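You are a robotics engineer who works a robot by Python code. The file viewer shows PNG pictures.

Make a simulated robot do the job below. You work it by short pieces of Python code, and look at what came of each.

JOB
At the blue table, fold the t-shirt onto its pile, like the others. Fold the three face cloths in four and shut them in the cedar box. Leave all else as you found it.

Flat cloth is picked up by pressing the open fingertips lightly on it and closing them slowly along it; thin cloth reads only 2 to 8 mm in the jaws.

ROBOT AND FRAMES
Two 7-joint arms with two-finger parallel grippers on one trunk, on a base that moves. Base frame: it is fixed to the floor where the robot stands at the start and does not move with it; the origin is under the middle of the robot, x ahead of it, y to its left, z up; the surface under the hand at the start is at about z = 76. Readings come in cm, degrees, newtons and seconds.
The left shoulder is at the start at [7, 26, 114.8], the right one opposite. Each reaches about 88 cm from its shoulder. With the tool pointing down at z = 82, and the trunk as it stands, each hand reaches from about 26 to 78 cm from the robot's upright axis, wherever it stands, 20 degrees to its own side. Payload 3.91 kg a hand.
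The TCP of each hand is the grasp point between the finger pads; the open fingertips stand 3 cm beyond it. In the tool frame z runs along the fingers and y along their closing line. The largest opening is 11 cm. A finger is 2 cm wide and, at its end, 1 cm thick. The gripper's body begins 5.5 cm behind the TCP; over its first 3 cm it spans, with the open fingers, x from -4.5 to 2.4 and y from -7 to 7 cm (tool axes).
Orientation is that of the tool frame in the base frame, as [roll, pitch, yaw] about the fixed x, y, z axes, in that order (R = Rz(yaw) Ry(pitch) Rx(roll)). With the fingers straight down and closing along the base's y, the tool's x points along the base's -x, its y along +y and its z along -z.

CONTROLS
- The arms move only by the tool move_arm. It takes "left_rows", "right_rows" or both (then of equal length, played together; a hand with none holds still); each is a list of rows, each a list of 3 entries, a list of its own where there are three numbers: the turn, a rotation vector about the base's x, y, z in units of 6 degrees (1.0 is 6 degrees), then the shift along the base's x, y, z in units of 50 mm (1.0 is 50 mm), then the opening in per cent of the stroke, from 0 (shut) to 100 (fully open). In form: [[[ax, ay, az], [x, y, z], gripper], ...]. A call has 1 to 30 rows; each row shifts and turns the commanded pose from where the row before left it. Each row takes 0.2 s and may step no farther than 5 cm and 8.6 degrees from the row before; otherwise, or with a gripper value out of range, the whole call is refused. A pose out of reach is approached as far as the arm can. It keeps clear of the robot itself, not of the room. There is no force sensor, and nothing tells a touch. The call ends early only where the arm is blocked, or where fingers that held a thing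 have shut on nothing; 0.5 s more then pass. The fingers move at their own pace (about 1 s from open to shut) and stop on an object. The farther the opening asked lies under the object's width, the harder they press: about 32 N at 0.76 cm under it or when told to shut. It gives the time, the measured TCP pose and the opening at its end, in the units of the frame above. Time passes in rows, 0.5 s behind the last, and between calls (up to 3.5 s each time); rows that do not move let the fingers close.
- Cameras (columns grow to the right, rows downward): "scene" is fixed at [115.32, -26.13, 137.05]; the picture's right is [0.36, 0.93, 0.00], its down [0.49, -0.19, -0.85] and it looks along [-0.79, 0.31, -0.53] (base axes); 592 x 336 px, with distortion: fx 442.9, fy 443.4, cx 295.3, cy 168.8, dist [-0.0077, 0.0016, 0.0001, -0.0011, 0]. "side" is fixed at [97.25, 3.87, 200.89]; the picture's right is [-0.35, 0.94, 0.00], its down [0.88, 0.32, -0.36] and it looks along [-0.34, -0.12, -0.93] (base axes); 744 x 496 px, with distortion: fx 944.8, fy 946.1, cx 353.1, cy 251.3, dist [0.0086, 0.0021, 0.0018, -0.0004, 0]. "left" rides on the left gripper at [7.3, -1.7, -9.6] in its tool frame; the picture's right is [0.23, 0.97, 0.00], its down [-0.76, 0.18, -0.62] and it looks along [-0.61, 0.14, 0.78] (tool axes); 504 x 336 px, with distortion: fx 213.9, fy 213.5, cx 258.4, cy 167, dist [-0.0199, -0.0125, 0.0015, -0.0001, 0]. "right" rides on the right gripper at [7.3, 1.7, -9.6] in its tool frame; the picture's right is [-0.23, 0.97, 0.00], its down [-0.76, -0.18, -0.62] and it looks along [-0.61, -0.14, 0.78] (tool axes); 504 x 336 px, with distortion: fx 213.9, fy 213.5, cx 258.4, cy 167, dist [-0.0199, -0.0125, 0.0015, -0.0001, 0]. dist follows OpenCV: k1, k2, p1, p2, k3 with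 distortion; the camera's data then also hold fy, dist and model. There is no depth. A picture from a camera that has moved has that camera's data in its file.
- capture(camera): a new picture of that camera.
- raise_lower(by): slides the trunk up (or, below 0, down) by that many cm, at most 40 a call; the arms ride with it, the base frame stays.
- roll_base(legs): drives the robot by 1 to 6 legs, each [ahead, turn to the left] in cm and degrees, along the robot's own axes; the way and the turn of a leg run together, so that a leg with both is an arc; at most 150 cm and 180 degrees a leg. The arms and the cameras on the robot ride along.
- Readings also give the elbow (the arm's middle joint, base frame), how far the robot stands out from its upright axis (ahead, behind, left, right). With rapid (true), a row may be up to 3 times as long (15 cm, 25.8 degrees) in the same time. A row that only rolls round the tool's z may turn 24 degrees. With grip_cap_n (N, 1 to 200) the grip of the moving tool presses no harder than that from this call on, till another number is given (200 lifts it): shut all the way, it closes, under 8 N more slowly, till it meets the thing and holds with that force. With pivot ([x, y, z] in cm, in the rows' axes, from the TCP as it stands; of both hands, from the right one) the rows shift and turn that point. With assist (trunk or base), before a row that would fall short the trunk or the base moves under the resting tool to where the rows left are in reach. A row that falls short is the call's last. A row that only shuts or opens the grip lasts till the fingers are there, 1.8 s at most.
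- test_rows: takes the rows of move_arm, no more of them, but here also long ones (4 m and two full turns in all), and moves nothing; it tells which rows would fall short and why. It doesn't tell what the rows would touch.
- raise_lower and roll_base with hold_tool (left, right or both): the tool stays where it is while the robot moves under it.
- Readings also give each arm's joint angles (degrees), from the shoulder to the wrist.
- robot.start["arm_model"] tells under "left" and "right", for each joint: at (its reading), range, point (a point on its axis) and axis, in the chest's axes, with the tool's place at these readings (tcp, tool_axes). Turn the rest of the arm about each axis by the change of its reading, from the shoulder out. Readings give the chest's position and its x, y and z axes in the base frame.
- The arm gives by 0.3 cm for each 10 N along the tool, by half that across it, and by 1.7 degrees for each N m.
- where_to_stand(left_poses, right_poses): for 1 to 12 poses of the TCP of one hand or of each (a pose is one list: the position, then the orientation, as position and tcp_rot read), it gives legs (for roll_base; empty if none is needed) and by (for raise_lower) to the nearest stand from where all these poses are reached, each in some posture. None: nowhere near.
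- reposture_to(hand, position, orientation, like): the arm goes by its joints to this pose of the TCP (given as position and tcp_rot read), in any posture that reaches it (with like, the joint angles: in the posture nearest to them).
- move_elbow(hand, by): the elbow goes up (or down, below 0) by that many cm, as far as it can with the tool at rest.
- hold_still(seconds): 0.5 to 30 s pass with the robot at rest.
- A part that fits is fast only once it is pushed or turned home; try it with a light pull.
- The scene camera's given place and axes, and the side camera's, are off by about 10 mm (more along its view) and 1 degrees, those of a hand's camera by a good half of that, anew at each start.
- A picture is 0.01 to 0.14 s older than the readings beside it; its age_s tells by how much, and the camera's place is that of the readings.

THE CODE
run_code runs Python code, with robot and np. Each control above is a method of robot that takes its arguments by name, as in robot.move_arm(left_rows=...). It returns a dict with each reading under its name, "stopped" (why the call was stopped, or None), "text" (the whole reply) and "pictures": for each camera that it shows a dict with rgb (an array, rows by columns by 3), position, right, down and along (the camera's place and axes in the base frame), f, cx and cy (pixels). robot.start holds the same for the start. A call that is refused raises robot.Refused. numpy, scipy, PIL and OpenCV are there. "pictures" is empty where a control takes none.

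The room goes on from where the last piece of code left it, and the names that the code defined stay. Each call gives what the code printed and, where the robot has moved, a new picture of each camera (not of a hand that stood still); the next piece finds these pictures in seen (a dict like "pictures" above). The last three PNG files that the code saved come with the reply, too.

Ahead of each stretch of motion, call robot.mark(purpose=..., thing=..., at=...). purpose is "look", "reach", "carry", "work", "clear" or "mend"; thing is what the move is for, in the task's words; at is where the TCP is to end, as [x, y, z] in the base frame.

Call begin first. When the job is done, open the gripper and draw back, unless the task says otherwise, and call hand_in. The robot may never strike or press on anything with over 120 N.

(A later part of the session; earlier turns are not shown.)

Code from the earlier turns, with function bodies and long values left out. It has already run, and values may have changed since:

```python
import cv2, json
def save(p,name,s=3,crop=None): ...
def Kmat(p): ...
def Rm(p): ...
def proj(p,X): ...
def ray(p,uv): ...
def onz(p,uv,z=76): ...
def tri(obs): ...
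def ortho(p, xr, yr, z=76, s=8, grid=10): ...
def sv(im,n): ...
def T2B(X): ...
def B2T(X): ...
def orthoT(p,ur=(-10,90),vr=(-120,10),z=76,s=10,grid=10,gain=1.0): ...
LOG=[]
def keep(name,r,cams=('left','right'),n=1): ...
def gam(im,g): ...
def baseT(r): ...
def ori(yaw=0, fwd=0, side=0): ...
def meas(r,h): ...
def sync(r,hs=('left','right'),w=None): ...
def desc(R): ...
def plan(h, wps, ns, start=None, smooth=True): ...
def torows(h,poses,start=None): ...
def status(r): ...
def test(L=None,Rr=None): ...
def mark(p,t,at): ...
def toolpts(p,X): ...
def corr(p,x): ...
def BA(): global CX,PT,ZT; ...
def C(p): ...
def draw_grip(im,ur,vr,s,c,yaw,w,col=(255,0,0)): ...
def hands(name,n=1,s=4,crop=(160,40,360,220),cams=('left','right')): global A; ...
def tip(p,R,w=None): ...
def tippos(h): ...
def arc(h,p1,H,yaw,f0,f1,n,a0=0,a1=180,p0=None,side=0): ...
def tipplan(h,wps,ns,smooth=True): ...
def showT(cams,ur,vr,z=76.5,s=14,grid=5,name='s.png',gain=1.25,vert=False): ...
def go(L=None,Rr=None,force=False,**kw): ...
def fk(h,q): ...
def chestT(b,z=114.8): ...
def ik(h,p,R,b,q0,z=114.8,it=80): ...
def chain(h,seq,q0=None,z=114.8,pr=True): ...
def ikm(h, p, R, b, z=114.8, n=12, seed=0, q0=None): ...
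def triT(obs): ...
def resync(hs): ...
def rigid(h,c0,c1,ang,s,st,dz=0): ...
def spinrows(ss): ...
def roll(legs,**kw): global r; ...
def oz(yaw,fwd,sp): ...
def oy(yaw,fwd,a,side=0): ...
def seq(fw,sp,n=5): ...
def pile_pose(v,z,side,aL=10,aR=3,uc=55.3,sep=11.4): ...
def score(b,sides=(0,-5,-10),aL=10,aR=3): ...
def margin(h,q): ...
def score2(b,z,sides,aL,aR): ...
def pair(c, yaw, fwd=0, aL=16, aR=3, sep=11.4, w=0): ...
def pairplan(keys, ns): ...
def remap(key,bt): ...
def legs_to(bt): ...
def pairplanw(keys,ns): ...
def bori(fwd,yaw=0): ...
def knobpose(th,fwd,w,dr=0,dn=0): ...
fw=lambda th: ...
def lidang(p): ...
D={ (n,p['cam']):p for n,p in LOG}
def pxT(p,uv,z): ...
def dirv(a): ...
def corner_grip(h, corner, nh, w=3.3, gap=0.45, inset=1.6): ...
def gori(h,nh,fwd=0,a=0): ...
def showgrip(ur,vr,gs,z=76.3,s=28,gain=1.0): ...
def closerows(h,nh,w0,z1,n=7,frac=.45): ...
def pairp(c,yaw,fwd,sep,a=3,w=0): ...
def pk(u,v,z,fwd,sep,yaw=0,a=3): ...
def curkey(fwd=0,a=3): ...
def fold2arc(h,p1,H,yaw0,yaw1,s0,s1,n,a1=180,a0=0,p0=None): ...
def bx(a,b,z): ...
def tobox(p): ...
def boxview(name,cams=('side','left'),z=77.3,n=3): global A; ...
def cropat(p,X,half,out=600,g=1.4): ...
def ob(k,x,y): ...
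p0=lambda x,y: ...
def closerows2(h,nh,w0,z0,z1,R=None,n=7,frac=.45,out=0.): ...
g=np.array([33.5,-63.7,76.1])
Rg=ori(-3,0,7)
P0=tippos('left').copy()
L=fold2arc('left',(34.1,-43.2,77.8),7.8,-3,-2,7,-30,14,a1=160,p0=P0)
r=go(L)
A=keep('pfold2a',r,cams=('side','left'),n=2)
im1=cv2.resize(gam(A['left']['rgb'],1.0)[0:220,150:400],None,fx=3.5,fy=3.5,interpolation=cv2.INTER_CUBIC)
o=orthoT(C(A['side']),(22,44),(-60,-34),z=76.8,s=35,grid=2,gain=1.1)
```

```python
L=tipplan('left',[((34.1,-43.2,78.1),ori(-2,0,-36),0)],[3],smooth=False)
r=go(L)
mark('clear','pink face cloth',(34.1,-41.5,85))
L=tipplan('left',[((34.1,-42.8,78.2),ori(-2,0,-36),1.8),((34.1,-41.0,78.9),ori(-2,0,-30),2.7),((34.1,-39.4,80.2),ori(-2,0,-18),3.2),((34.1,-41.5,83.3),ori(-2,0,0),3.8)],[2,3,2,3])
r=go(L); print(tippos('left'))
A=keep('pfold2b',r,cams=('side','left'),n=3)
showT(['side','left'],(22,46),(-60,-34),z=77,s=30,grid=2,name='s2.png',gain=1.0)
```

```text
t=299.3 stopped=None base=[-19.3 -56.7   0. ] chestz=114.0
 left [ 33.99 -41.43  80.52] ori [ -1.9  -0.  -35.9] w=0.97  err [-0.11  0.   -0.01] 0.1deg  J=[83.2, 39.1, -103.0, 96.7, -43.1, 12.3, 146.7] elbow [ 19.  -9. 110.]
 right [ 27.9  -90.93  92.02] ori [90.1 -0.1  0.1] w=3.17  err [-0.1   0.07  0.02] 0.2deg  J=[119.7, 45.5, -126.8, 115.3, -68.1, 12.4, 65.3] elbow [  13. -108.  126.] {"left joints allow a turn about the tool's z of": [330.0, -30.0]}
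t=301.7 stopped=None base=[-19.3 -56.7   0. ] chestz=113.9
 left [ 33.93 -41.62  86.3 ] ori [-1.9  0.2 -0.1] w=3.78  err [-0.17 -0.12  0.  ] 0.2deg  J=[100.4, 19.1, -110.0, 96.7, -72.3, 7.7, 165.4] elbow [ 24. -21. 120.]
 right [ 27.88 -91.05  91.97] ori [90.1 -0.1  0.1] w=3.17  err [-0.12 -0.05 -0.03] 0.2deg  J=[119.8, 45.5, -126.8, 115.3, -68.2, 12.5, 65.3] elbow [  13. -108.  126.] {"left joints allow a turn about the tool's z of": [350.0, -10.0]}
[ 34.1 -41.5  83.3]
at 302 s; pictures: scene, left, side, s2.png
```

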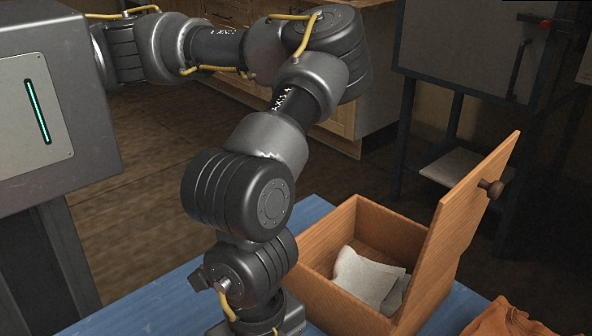

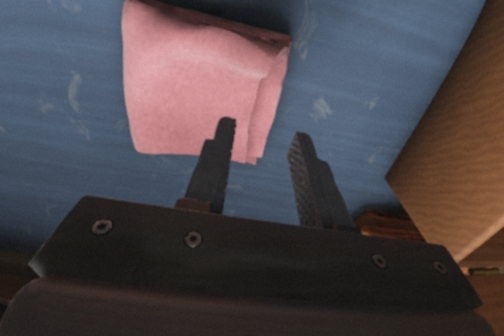

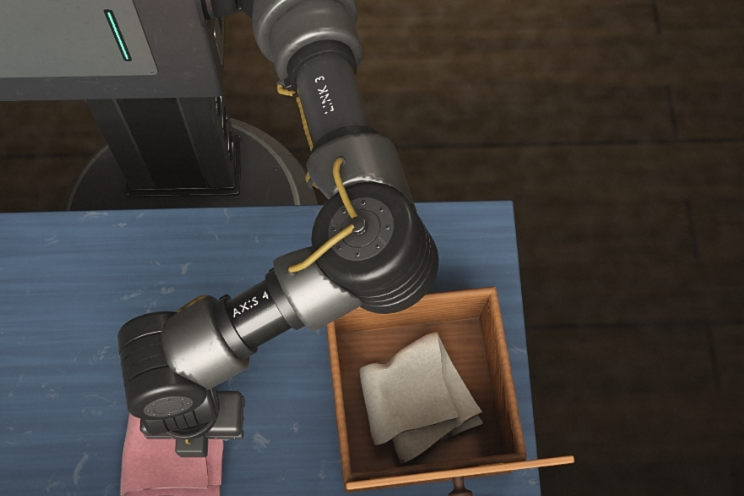

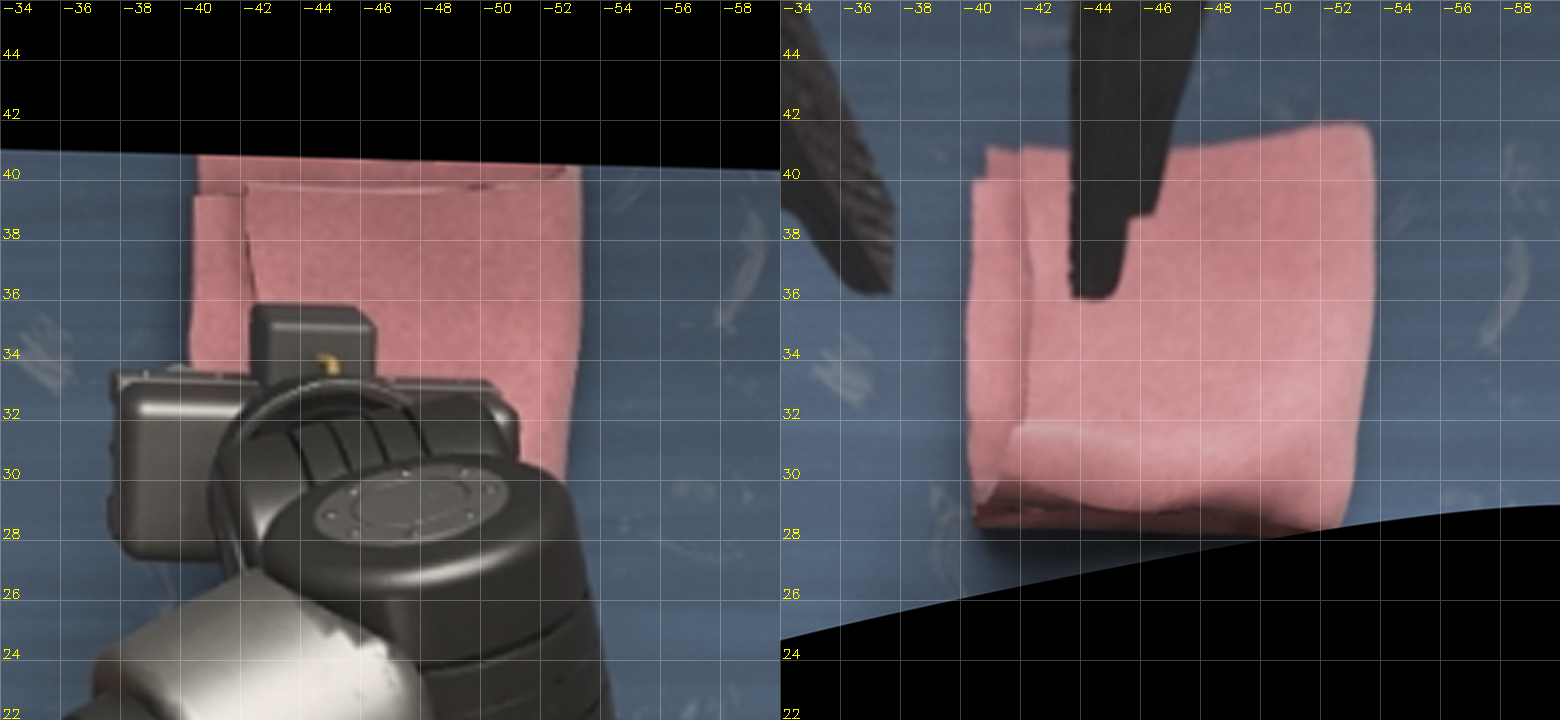

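```python
g=np.array([34.4,-51.7,76.35]); Rg=ori(-4.5,0,11)
mark('reach','pink face cloth',tip(g,Rg)[0])
L=tipplan('left',[((34.25,-48.5,82.3),ori(-3,0,6),4.2),((34.4,-51.65,79.2),Rg,4.2),((34.4,-51.7,77.3),Rg,4.2),(g,Rg,4.2)],[3,3,2,2])
r=go(L)
hands('pink_pick',n=2,cams=('left',))
```

```text
t=304.1 stopped=None base=[-19.3 -56.7   0. ] chestz=113.9
 left [ 34.28 -52.37  79.6 ] ori [-4.4  0.2 11.3] w=4.10  err [-0.12 -0.09  0.31] 0.4deg  J=[95.0, -7.5, -119.9, 73.5, -73.2, 11.4, 166.2] elbow [ 25. -38. 116.]
 right [ 27.83 -90.98  92.02] ori [90.1 -0.1  0.1] w=3.17  err [-0.17  0.02  0.02] 0.2deg  J=[119.8, 45.5, -126.8, 115.3, -68.2, 12.5, 65.3] elbow [  13. -108.  126.] {"left joints allow a turn about the tool's z of": [350.0, -10.0]}
at 304 s; pictures: scene, left, side, h.png
```

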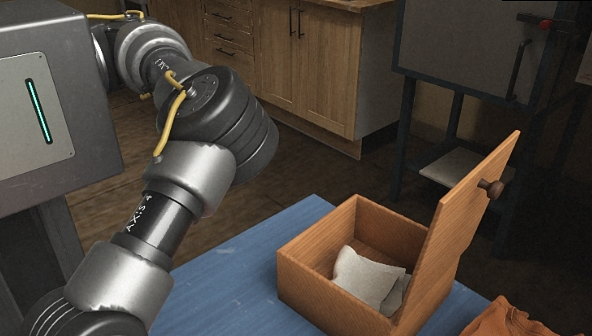

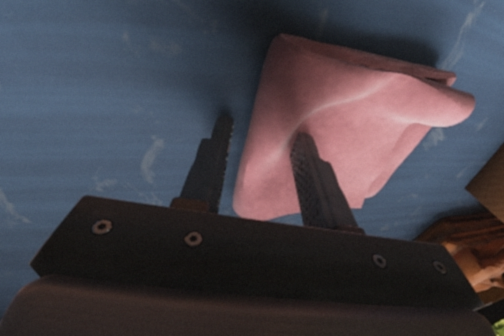

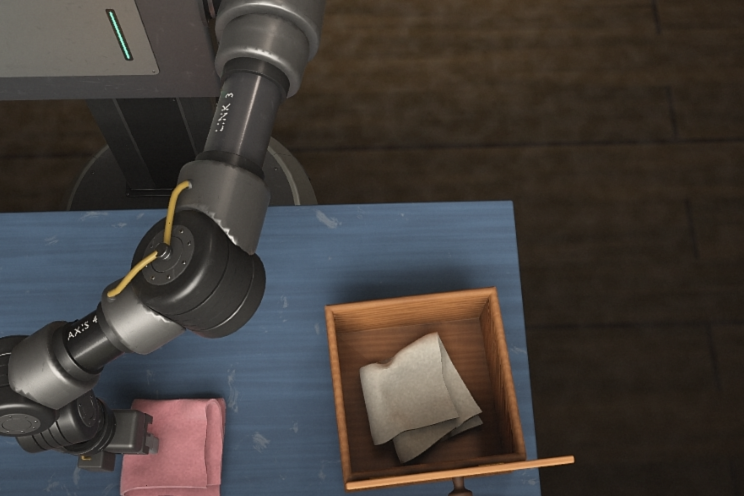

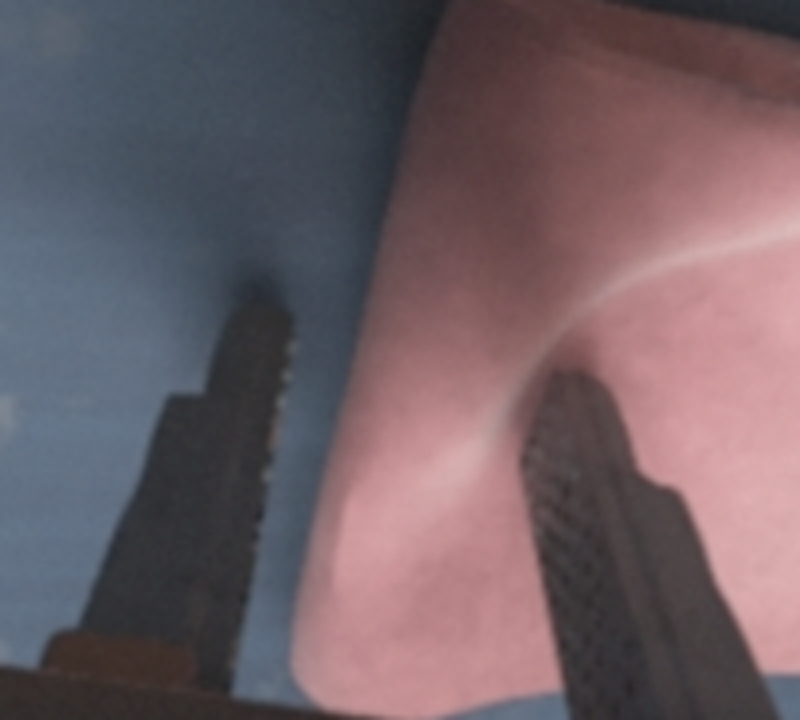

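```python
t=tippos('left'); e=t-dirv(-94.5)*4.2*.42; e[2]=76.45
L=tipplan('left',[(t+(e-t)*.04,None,3.75),(t+(e-t)*.88,ori(-4.5,0,16),0),(e,None,0)],[1,7,1],smooth=False)
r=go(L)
A=keep('pick_p1',r,cams=('left','side'),n=2)
im0=cv2.resize(gam(A['left']['rgb'],1.0)[20:220,150:480],None,fx=3,fy=3,interpolation=cv2.INTER_CUBIC)
im2=cv2.resize(gam(A['side']['rgb'],1.0)[376:496,90:250],None,fx=5,fy=5,interpolation=cv2.INTER_CUBIC)
sv(np.hstack([im0,im2]),'z3.png'); print(tippos('left'))
```

```text
t=306.3 stopped=None base=[-19.3 -56.7   0. ] chestz=113.8
 left [ 34.4  -51.1   79.83] ori [-4.5 -0.  15.6] w=1.15  err [-0.14 -0.33  0.5 ] 0.4deg  J=[95.9, -9.5, -123.1, 72.0, -74.9, 13.6, 165.7] elbow [ 25. -39. 116.]
 right [ 27.79 -91.    92.04] ori [90.1 -0.1  0.1] w=3.17  err [-0.21  0.    0.04] 0.2deg  J=[119.8, 45.5, -126.8, 115.3, -68.2, 12.6, 65.3] elbow [  13. -108.  126.] {"left joints allow a turn about the tool's z of": [350.0, -10.0]}
[ 34.53840184 -49.94143782  76.45      ]
at 306 s; pictures: scene, left, side, z3.png
```

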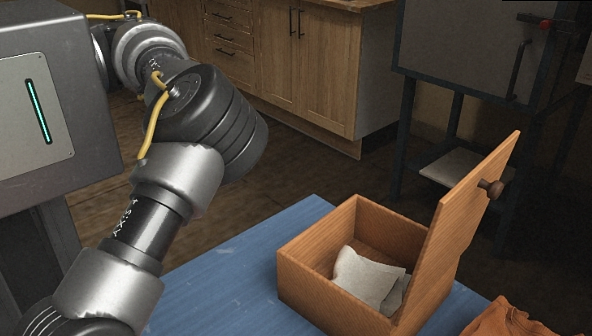

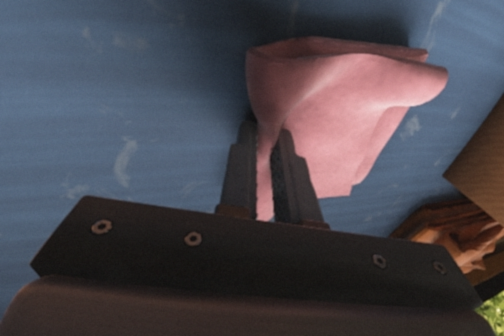

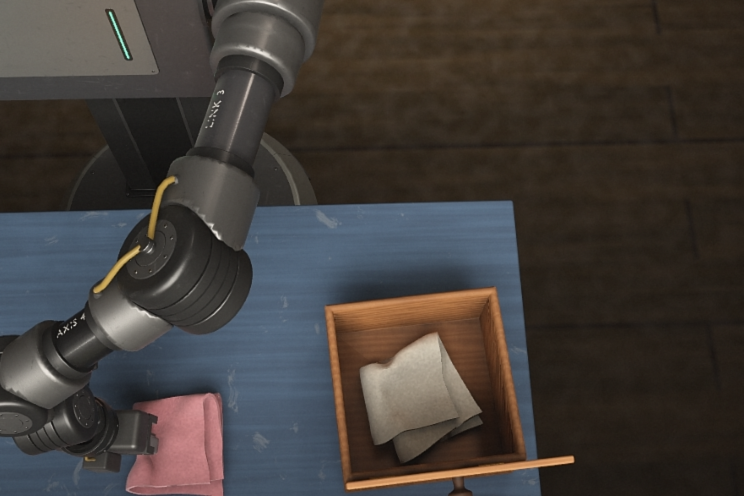

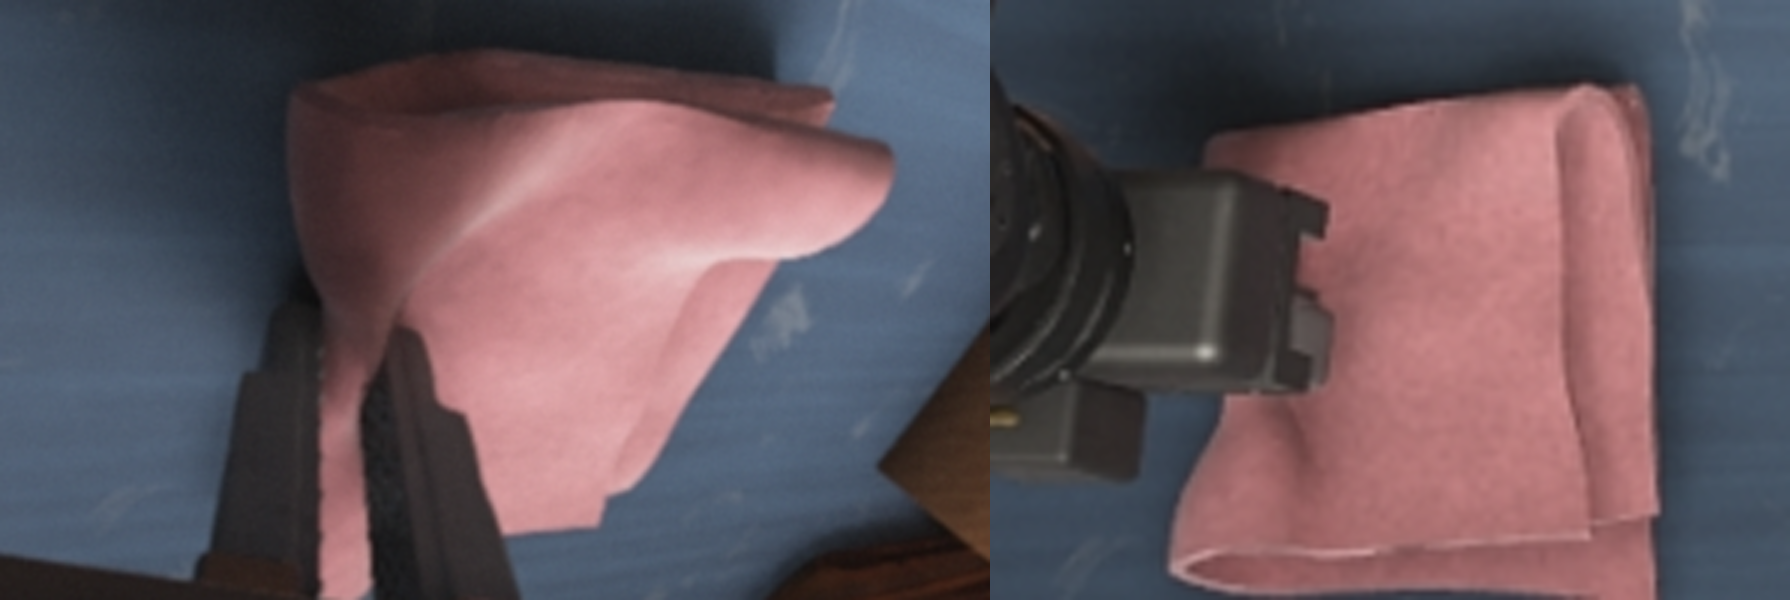

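```python
mark('carry','pink face cloth',tip(bx(.3,-3,81.5),ori(8,0,2))[0])
L=tipplan('left',[((34.4,-48.3,81.5),ori(-4,0,12),0),((33.8,-44,91.5),ori(-3,0,6),0),((31.5,-33.5,102),ori(0,0,3),0),(bx(-.3,-5,103),ori(3,0,6),0),(bx(-.3,2.0,97.5),ori(4,0,12),0)],[3,4,5,4,4])
r=go(L)
A=keep('carry_p',r,cams=('left','side','scene'),n=2)
im0=cv2.resize(gam(A['left']['rgb'],1.2)[0:240,150:390],None,fx=2.5,fy=2.5,interpolation=cv2.INTER_CUBIC)
im2=cv2.resize(gam(A['scene']['rgb'],1.3)[150:300,300:450],None,fx=4,fy=4,interpolation=cv2.INTER_CUBIC)
im3=cv2.resize(gam(A['side']['rgb'],1.2)[300:450,370:520],None,fx=4,fy=4,interpolation=cv2.INTER_CUBIC)
sv(np.hstack([im0,im2,im3]),'z4.png'); print(tippos('left'))
```

```text
t=310.7 stopped=None base=[-19.3 -56.7   0. ] chestz=114.0
 left [ 28.29 -13.39 100.41] ori [ 4.2 -0.2 11.9] w=1.06  err [-0.12 -0.03 -0.02] 0.2deg  J=[136.1, 43.8, -138.8, 110.2, -77.2, 18.3, 147.9] elbow [  9.  -6. 133.]
 right [ 27.9  -90.95  92.01] ori [90.1 -0.1  0.1] w=3.17  err [-0.1   0.05  0.01] 0.2deg  J=[119.7, 45.5, -126.8, 115.3, -68.1, 12.4, 65.3] elbow [  13. -108.  126.] {"left joints allow a turn about the tool's z of": [320.0, -20.0]}
[ 28.41654142 -12.73626178  97.5       ]
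at 311 s; pictures: scene, left, side, z4.png
```

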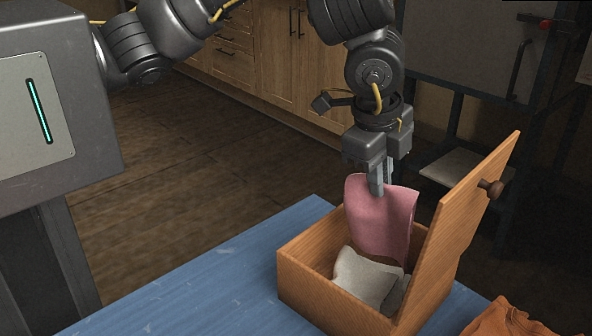

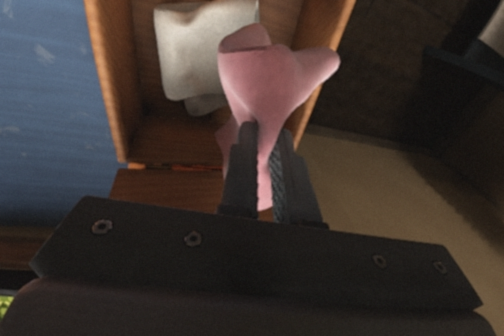

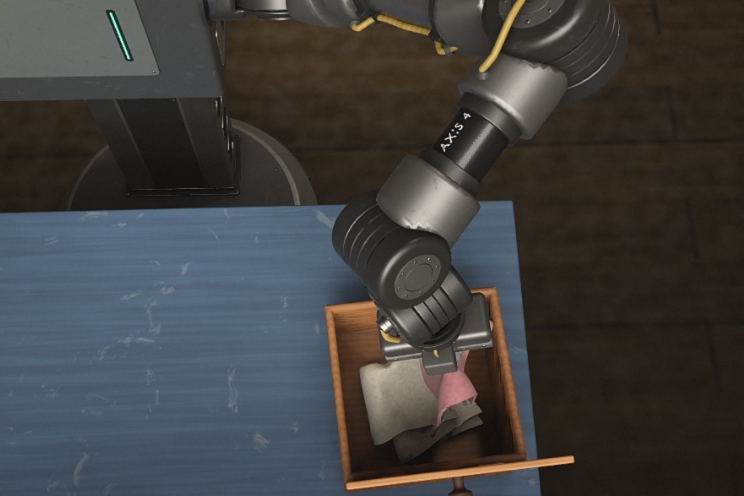

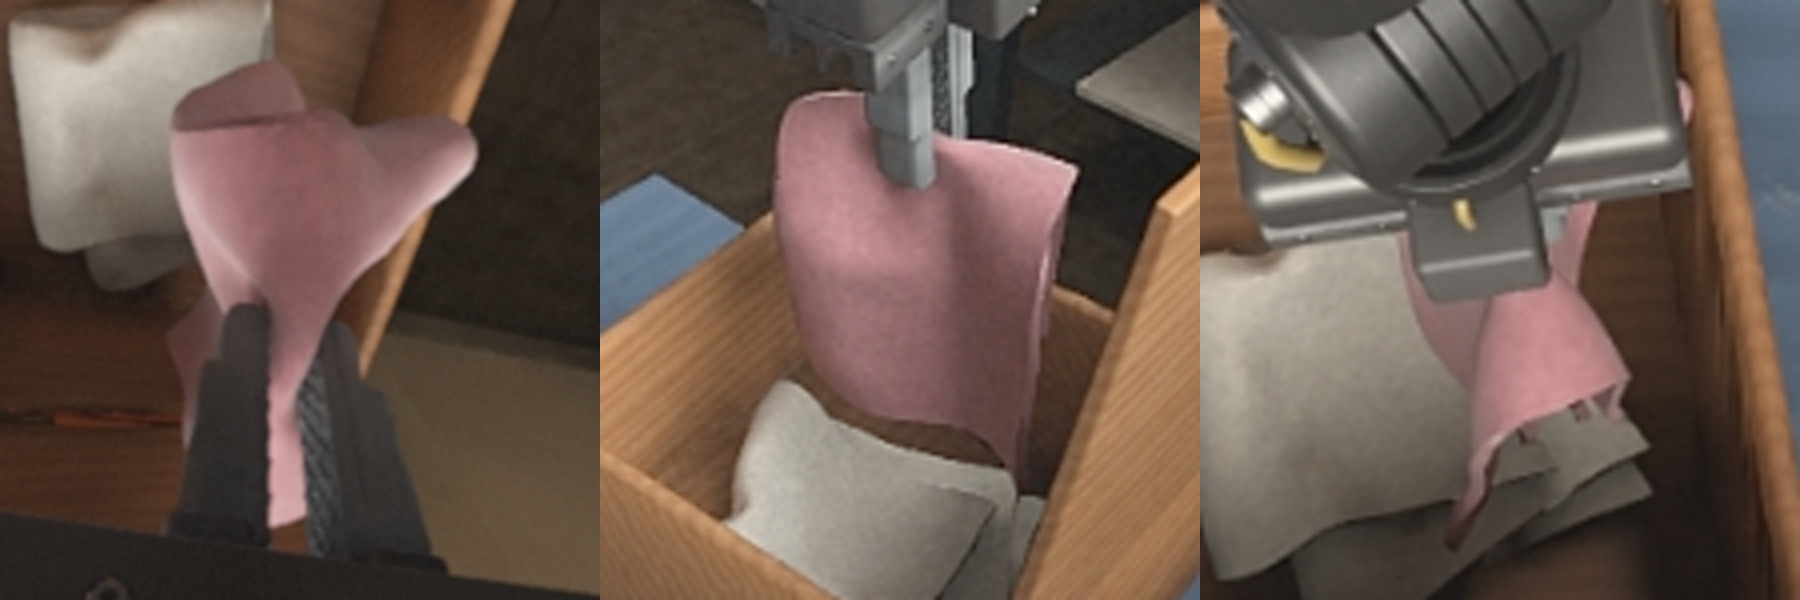

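```python
sc=lambda x,y:(A['scene'],(300+(x-600)/4,150+y/4)); lf=lambda x,y:(A['left'],(150+x/2.5,y/2.5)); sd=lambda x,y:(A['side'],(370+(x-1200)/4,300+y/4))
for nm,obs in dict(farB=[sc(1018,480),sd(1452,548)],nearB=[sc(815,370),lf(270,62)],topcorner=[lf(470,140),sd(1690,95)],wcorner=[sc(790,380),lf(268,-3)]).items():
    q=triT(obs); print(nm,q[0],np.round([np.linalg.norm(e) for e in q[1]],1), tobox(q[0]))
W=[p for n,p in LOG if n=='lay_w2']; Wd={p['cam']:p for p in W}
for nm,obs in dict(wnear=[(Wd['side'],(438,333)),(Wd['left'],(373,39)),(Wd['scene'],(347,245))],wfar=[(Wd['side'],(481,411)),(Wd['left'],(370,121)),(Wd['scene'],(405,268.5))],wfoldnear=[(Wd['side'],(361,368)),(Wd['left'],(272,60))],wfoldfar=[(Wd['side'],(374,444)),(Wd['left'],(272,131))]).items():
    q=triT(obs); print(nm,q[0],np.round([np.linalg.norm(e) for e in q[1]],1), tobox(q[0]))
```

```text
farB [ 35.5 -13.7  86.2] [1.2 1.4] [ 6.7  0.4 86.2]
nearB [ 23.3 -11.7  82.9] [0.5 0.9] [-5.3  3.5 82.9]
topcorner [22.9 -6.  90.9] [0. 0.] [-5.2  9.2 90.9]
wcorner [ 21.4 -11.7  81. ] [1.7 3.5] [-7.2  3.7 81. ]
wnear [ 21.2 -11.7  80.7] [0.7 3.5 2.2] [-7.4  3.7 80.7]
wfar [31.3 -6.5 78.7] [0.4 0.7 0.4] [ 3.1  7.9 78.7]
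wfoldnear [ 25.2 -22.2  79.1] [1.8 2. ] [-4.4 -7.1 79.1]
wfoldfar [ 35.1 -20.6  78.7] [0.1 0.1] [ 5.6 -6.4 78.7]
at 311 s; pictures: none, as the robot has not moved
```

```python
L=tipplan('left',[(bx(-.3,3.2,94),ori(5,0,13),0),(bx(-.4,6.3,91),ori(6,0,17),0),(bx(-.2,3.5,89.2),ori(7,0,17),0),(bx(0,.5,86.6),ori(8,0,12),0),(bx(0.1,-1.6,84),ori(8,0,6),0)],[2,3,3,3,3])
r=go(L)
boxview('lay_p1',z=78.5); print(tippos('left'))
```

```text
t=315.2 stopped=None base=[-19.3 -56.7   0. ] chestz=113.9
 left [ 29.07 -16.59  86.97] ori [8.1 0.2 6. ] w=1.06  err [-0.08  0.01 -0.01] 0.2deg  J=[114.3, 47.0, -131.0, 109.1, -68.5, 4.9, 155.8] elbow [ 14.  -5. 123.]
 right [ 27.87 -90.92  92.04] ori [90.1 -0.1  0.1] w=3.17  err [-0.13  0.08  0.04] 0.2deg  J=[119.8, 45.5, -126.8, 115.3, -68.2, 12.5, 65.3] elbow [  13. -108.  126.] {"left joints allow a turn about the tool's z of": [330.0, -20.0]}
[ 29.14736541 -16.28392246  84.        ]
at 315 s; pictures: scene, left, side, b1.png, b2.png
```

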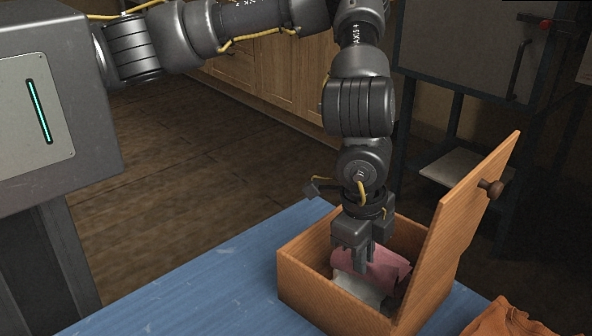

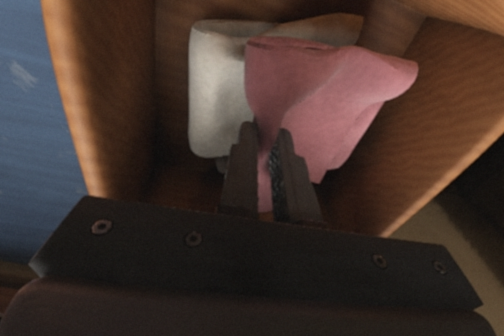

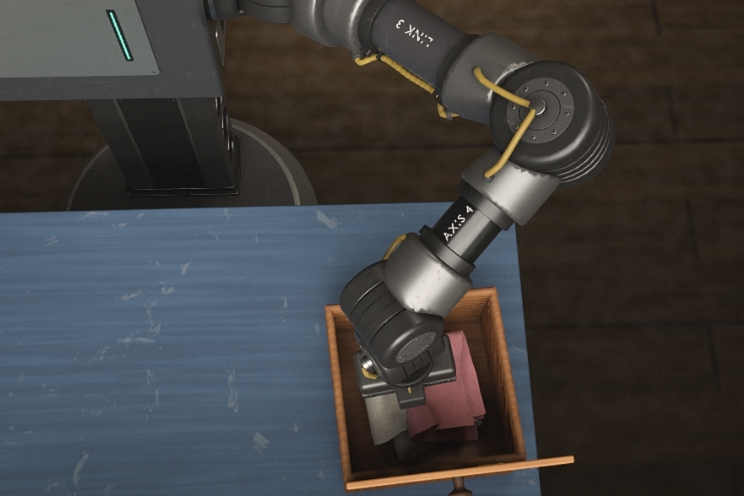

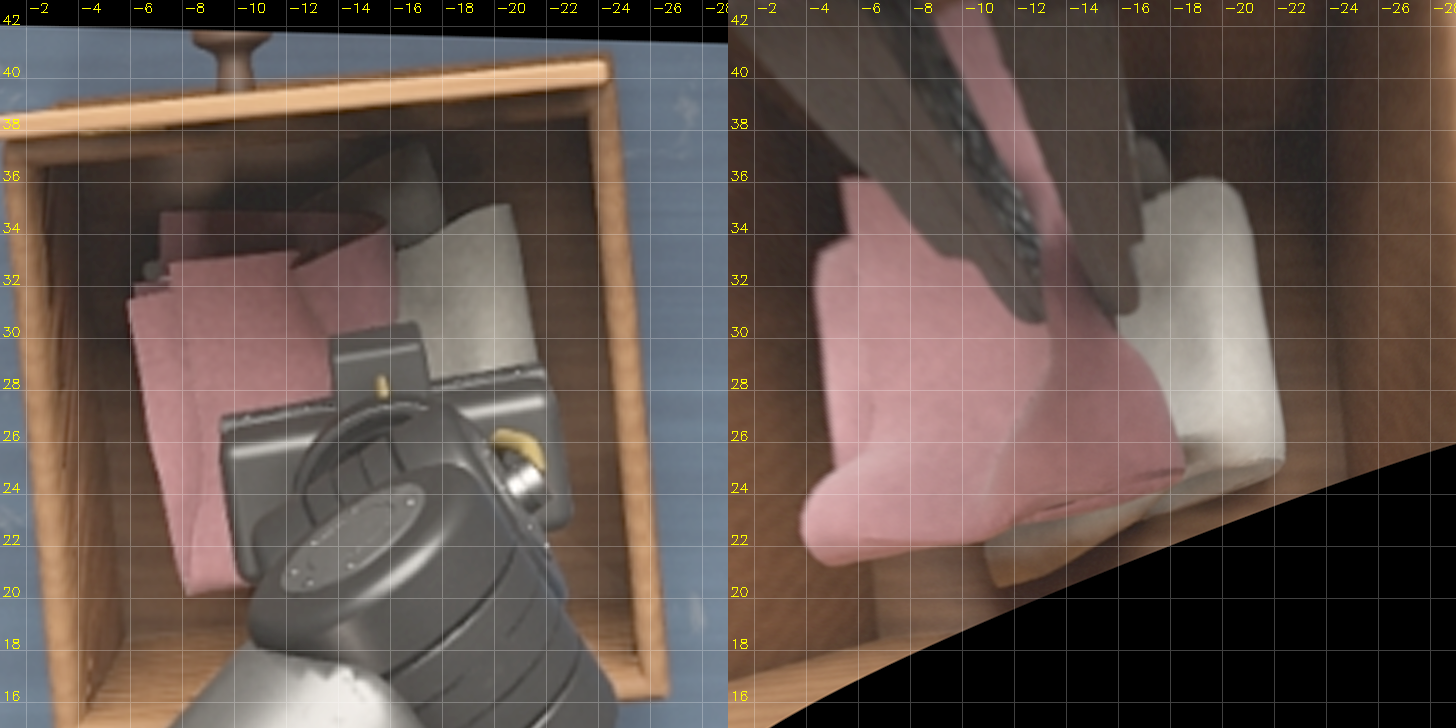

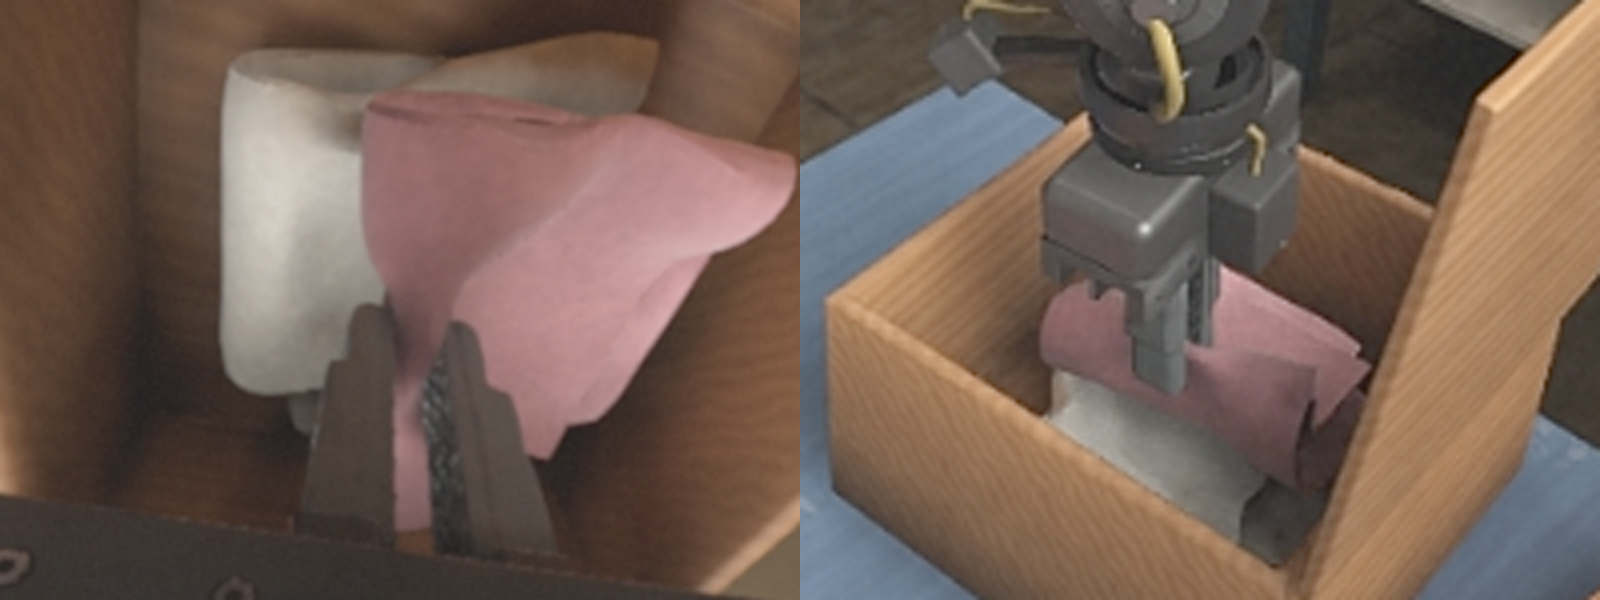

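```python
L=tipplan('left',[((29.3,-17.2,82.3),ori(8,0,5),0),((29.3,-17.6,80.7),ori(8,0,4),0)],[2,2])
r=go(L)
mark('clear','pink face cloth',(22,-26,101))
L=tipplan('left',[((29.35,-18.0,80.7),ori(8,0,2),2.1),((29.45,-18.8,81.4),ori(8,0,0),3.6),((29.4,-19.4,85),ori(7,0,0),3.7),((27.5,-20.5,93),ori(0,0,0),3.7),((22,-26,98),ori(-20,0,0),3.7)],[2,2,2,3,3])
r=go(L)
boxview('lay_p2',z=79.5); print(tippos('left'))
```

```text
t=316.3 stopped=None base=[-19.3 -56.7   0. ] chestz=113.9
 left [ 29.26 -17.92  83.72] ori [ 7.9 -0.1  4.1] w=1.06  err [-0.04 -0.11  0.03] 0.2deg  J=[107.2, 47.3, -126.5, 107.4, -67.6, 2.1, 155.1] elbow [ 15.  -4. 120.]
 right [ 27.89 -90.96  92.01] ori [90.1 -0.1  0.1] w=3.17  err [-0.11  0.04  0.01] 0.2deg  J=[119.8, 45.5, -126.8, 115.3, -68.2, 12.5, 65.3] elbow [  13. -108.  126.] {"left joints allow a turn about the tool's z of": [330.0, -20.0]}
t=319.3 stopped=None base=[-19.3 -56.7   0. ] chestz=113.9
 left [ 21.92 -25.97 100.95] ori [-20.   -0.1   0.1] w=3.56  err [-0.08  0.03 -0.05] 0.1deg  J=[131.9, 45.5, -118.9, 130.0, -74.0, 23.3, 150.5] elbow [ 10.  -5. 132.]
 right [ 27.9  -90.95  92.  ] ori [90.1 -0.2  0.1] w=3.17  err [-0.1   0.05  0.  ] 0.2deg  J=[119.8, 45.5, -126.8, 115.3, -68.2, 12.5, 65.3] elbow [  13. -108.  126.] {"left joints allow a turn about the tool's z of": [320.0, -20.0]}
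[ 22. -26.  98.]
at 319 s; pictures: scene, left, side, b1.png, b2.png
```

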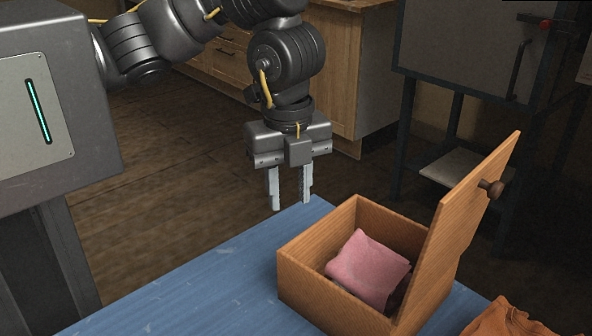

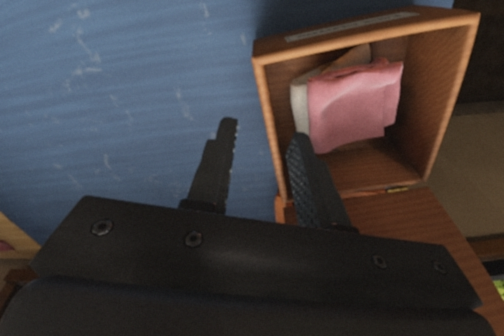

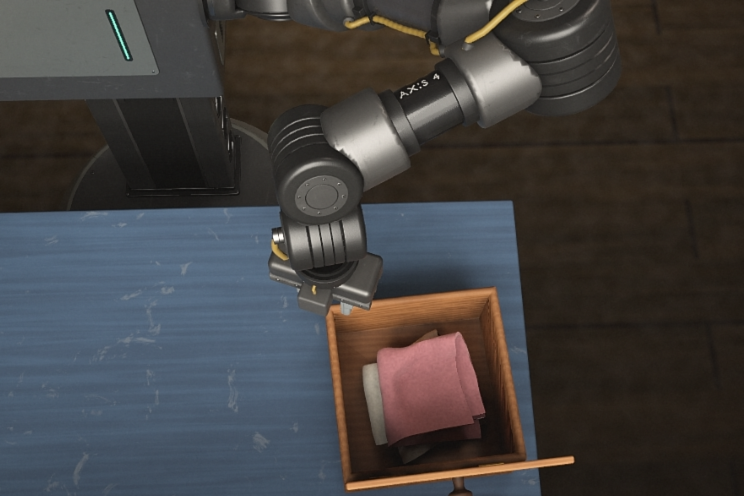

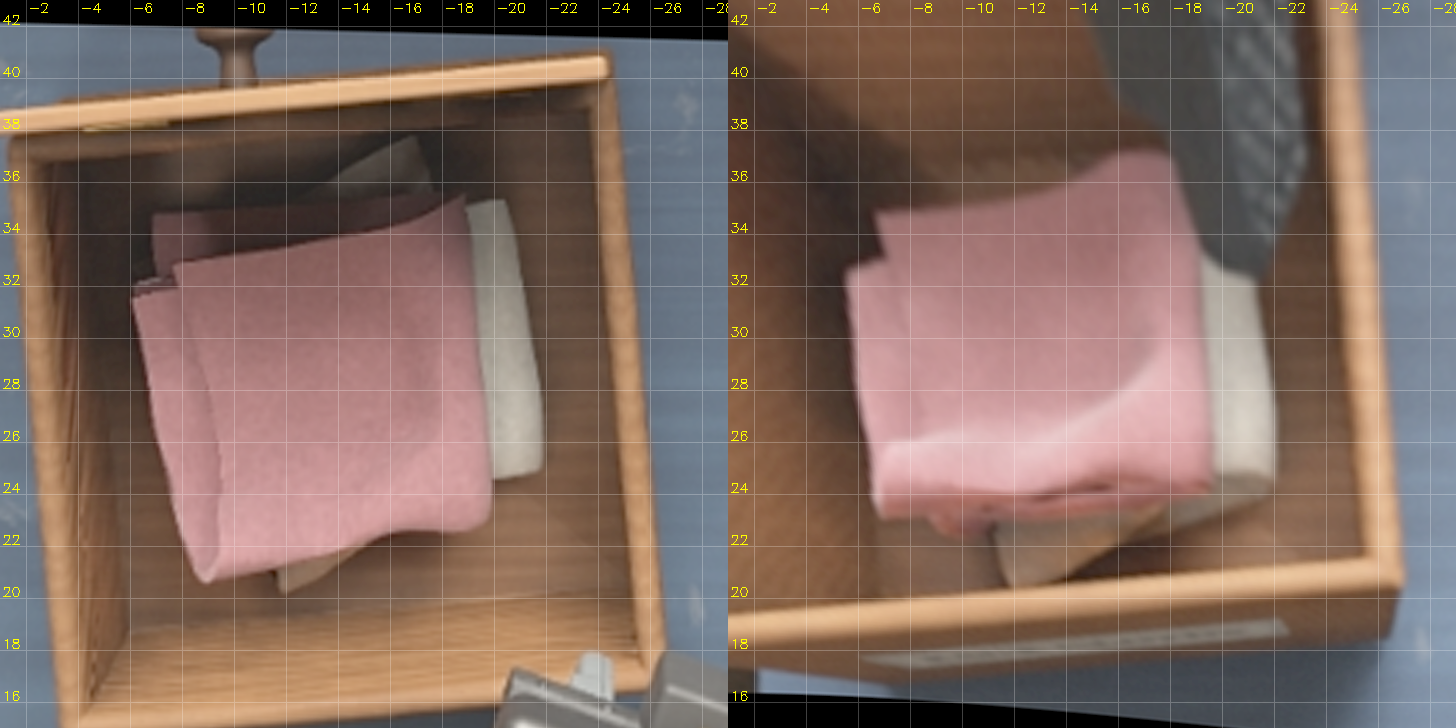

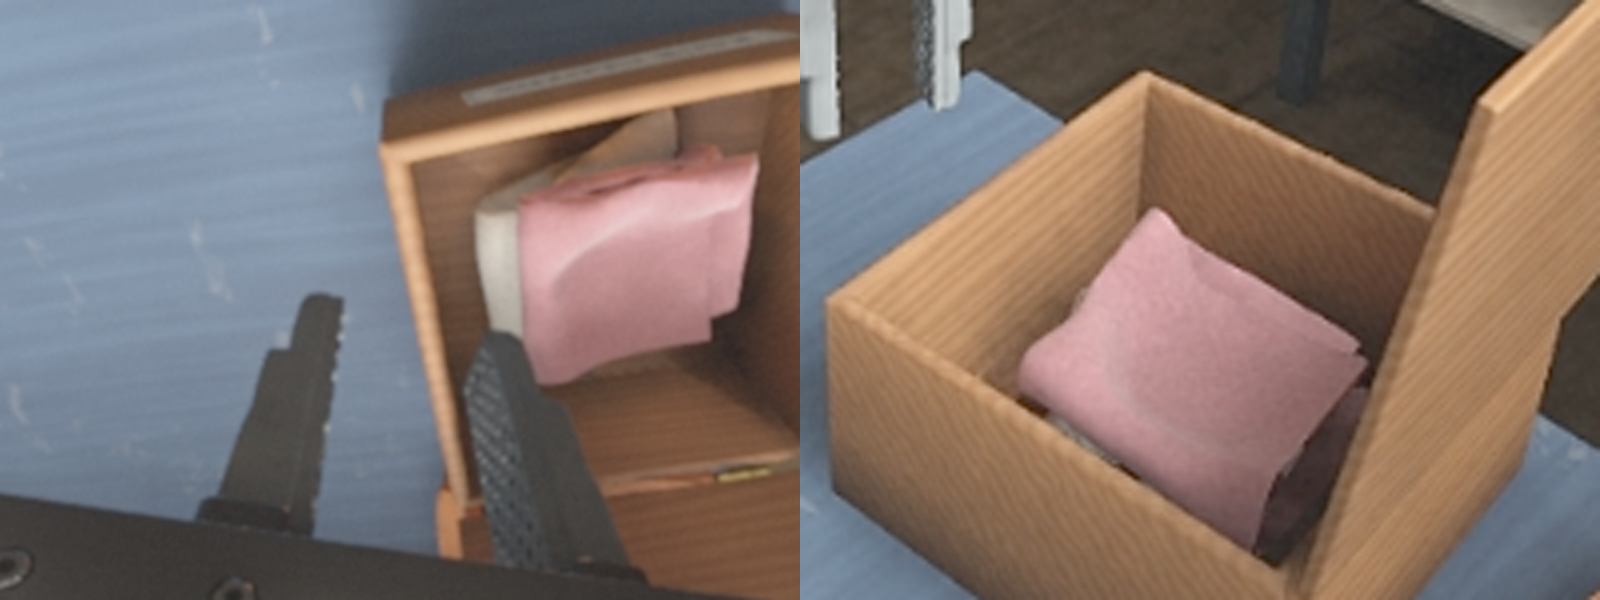

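```python
sc=lambda x,y:(A['scene'],(270+(x-800+.5)/4-.5,176+(y+.5)/4-.5)); lf=lambda x,y:(A['left'],(100+(x+.5)/2.5-.5,(y+.5)/2.5-.5))
for nm,obs in dict(nearleft=[sc(1157,208),lf(757,155),(A['side'],(459,332))],farTop=[sc(1367,362),lf(710,342),(A['side'],(473,422))],foldfar=[sc(1255,548),(A['side'],(388,443))],foldnear=[sc(1025,365),lf(522,205),(A['side'],(379,351))]).items():
    q=triT(obs); print(nm,q[0],np.round([np.linalg.norm(e) for e in q[1]],1), tobox(q[0]))
good=[]
for i,(n,p) in enumerate(LOG):
    c=C(p); X=T2B([41,-175,78]); uv=np.array(proj(c,X)).ravel()
    d=np.array(X)-np.array(c['position']); 
    ca=d@np.array(c['along'])/np.linalg.norm(d)
    if ca>.5 and 0<uv[0]<p['rgb'].shape[1] and 0<uv[1]<(225 if p['cam'] in('left','right') else 500): print(i,n,p['cam'],np.round(uv),np.round(B2T(c['position'])),round(np.linalg.norm(d))); good.append(i)
```

```text
nearleft [22.  -9.3 84.1] [1.1 2.  0.1] [-6.4  6.  84.1]
farTop [33.3 -8.1 82. ] [0.3 0.4 0.8] [ 5.   6.2 82. ]
foldfar [ 35.6 -18.8  80.7] [1.5 1.9] [ 6.3 -4.7 80.7]
foldnear [ 23.8 -19.7  82.3] [1.3 2.  0.4] [-5.5 -4.5 82.3]
89 hang left [ 95. 191.] [-10. -65. 113.] 126
at 319 s; pictures: none, as the robot has not moved
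```

```python
p=LOG[89][1]
sv(cv2.resize(gam(p['rgb'],1.4),None,fx=3,fy=3,interpolation=cv2.INTER_CUBIC),'g0.png')
o=orthoT(C(p),(-10,75),(-230,-95),z=77,s=10,grid=10,gain=1.4); sv(o,'g1.png')
print([(i,n,p['cam']) for i,(n,p) in enumerate(LOG) if i<12]); print(list(D.keys()) if isinstance(D,dict) else type(D))
```

```text
[(0, 'drive', 'left'), (1, 'drive', 'right'), (2, 'stand1', 'left'), (3, 'stand1', 'right'), (4, 'near_hover', 'left'), (5, 'near_hover', 'right'), (6, 'near_hover', 'side'), (7, 'near_hover', 'scene'), (8, 'start', 'left'), (9, 'start', 'right'), (10, 'start', 'side'), (11, 'start', 'scene')]
[('drive', 'left'), ('drive', 'right'), ('stand1', 'left'), ('stand1', 'right'), ('near_hover', 'left'), ('near_hover', 'right'), ('near_hover', 'side'), ('near_hover', 'scene'), ('start', 'left'), ('start', 'right'), ('start', 'side'), ('start', 'scene'), ('near_touch', 'left'), ('near_touch', 'right'), ('near_pinch', 'left'), ('near_pinch', 'right'), ('near_over', 'left'), ('near_over', 'right'), ('near_over', 'side'), ('near_done', 'left'), ('near_done', 'right'), ('near_done', 'side'), ('smooth1', 'left'), ('smooth2', 'left'), ('smooth2', 'side'), ('smooth3', 'left'), ('smooth3', 'side'), ('smooth4', 'left'), ('smooth4', 'side'), ('near_final', 'left'), ('near_final', 'side'), ('far_hover0', 'left'), ('far_hover0', 'right'), ('far_hover0', 'side'), ('far_touch', 'left'), ('far_touch', 'right'), ('far_pinch', 'left'), ('far_pinch', 'right'), ('far_over', 'left'), ('far_over', 'right'), ('far_over', 'side'), ('far_done', 'left'), ('far_done', 'right'), ('far_done', 'side'), ('strip0', 'left'), ('strip0', 'right'), ('strip0', 'side'), ('stroke0', 'left'), ('stroke0', 'right'), ('stroke1', 'left'), ('stroke1', 'right'), ('stroke1', 'side'), ('press', 'left'), ('press',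 'right'), ('press', 'side'), ('spun', 'left'), ('spun', 'right'), ('spun', 'side'), ('hem_hover', 'left'), ('hem_hover', 'right'), ('hem_hover', 'side'), ('hem_touch', 'left'), ('hem_touch', 'right'), ('hem_touch2', 'left'), ('hem_touch2', 'right'), ('hem_pinch', 'left'), ('hem_pinch', 'right'), ('hem_up', 'left'), ('hem_up', 'right'), ('hem_mid', 'left'), ('hem_mid', 'right'), ('hem_mid', 'side'), ('hem_down', 'left'), ('hem_down', 'right'), ('hem_down', 'side'), ('hem_rel', 'left'), ('hem_rel', 'right'), ('hem_rel', 'side'), ('edge_in', 'left'), ('edge_in', 'right'), ('edge_grip', 'left'), ('edge_grip', 'right'), ('hang', 'left'), ('hang', 'right'), ('hang', 'side'), ('hang', 'scene'), ('approach', 'left'), ('approach', 'right'), ('approach', 'side'), ('approach', 'scene'), ('over_pile', 'left'), ('over_pile', 'right'), ('over_pile', 'side'), ('over_pile', 'scene'), ('lay1', 'left'), ('lay1', 'right'), ('lay1', 'scene'), ('lay2', 'left'), ('lay2', 'right'), ('lay2', 'scene'), ('laid', 'left'), ('laid', 'right'), ('laid', 'scene'), ('stand2', 'left'), ('stand2', 'right'), ('stand2', 'side'), ('stand2', 'scene'), ('knob_hover', 'left'), ('knob_hover', 'right'), ('knob_hover', 'side'), ('knob_hover', 'scene'), ('lid98', 'left'), ('lid98', 'side'), ('lid98', 'scene'), ('lid_rel', 'left'), ('lid_rel', 'side'), ('lid_rel', 'scene'), ('box_open', 'left'), ('box_open', 'right'), ('box_open', 'side'), ('box_open', 'scene')]
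at 319 s; pictures: g0.png, g1.png
```

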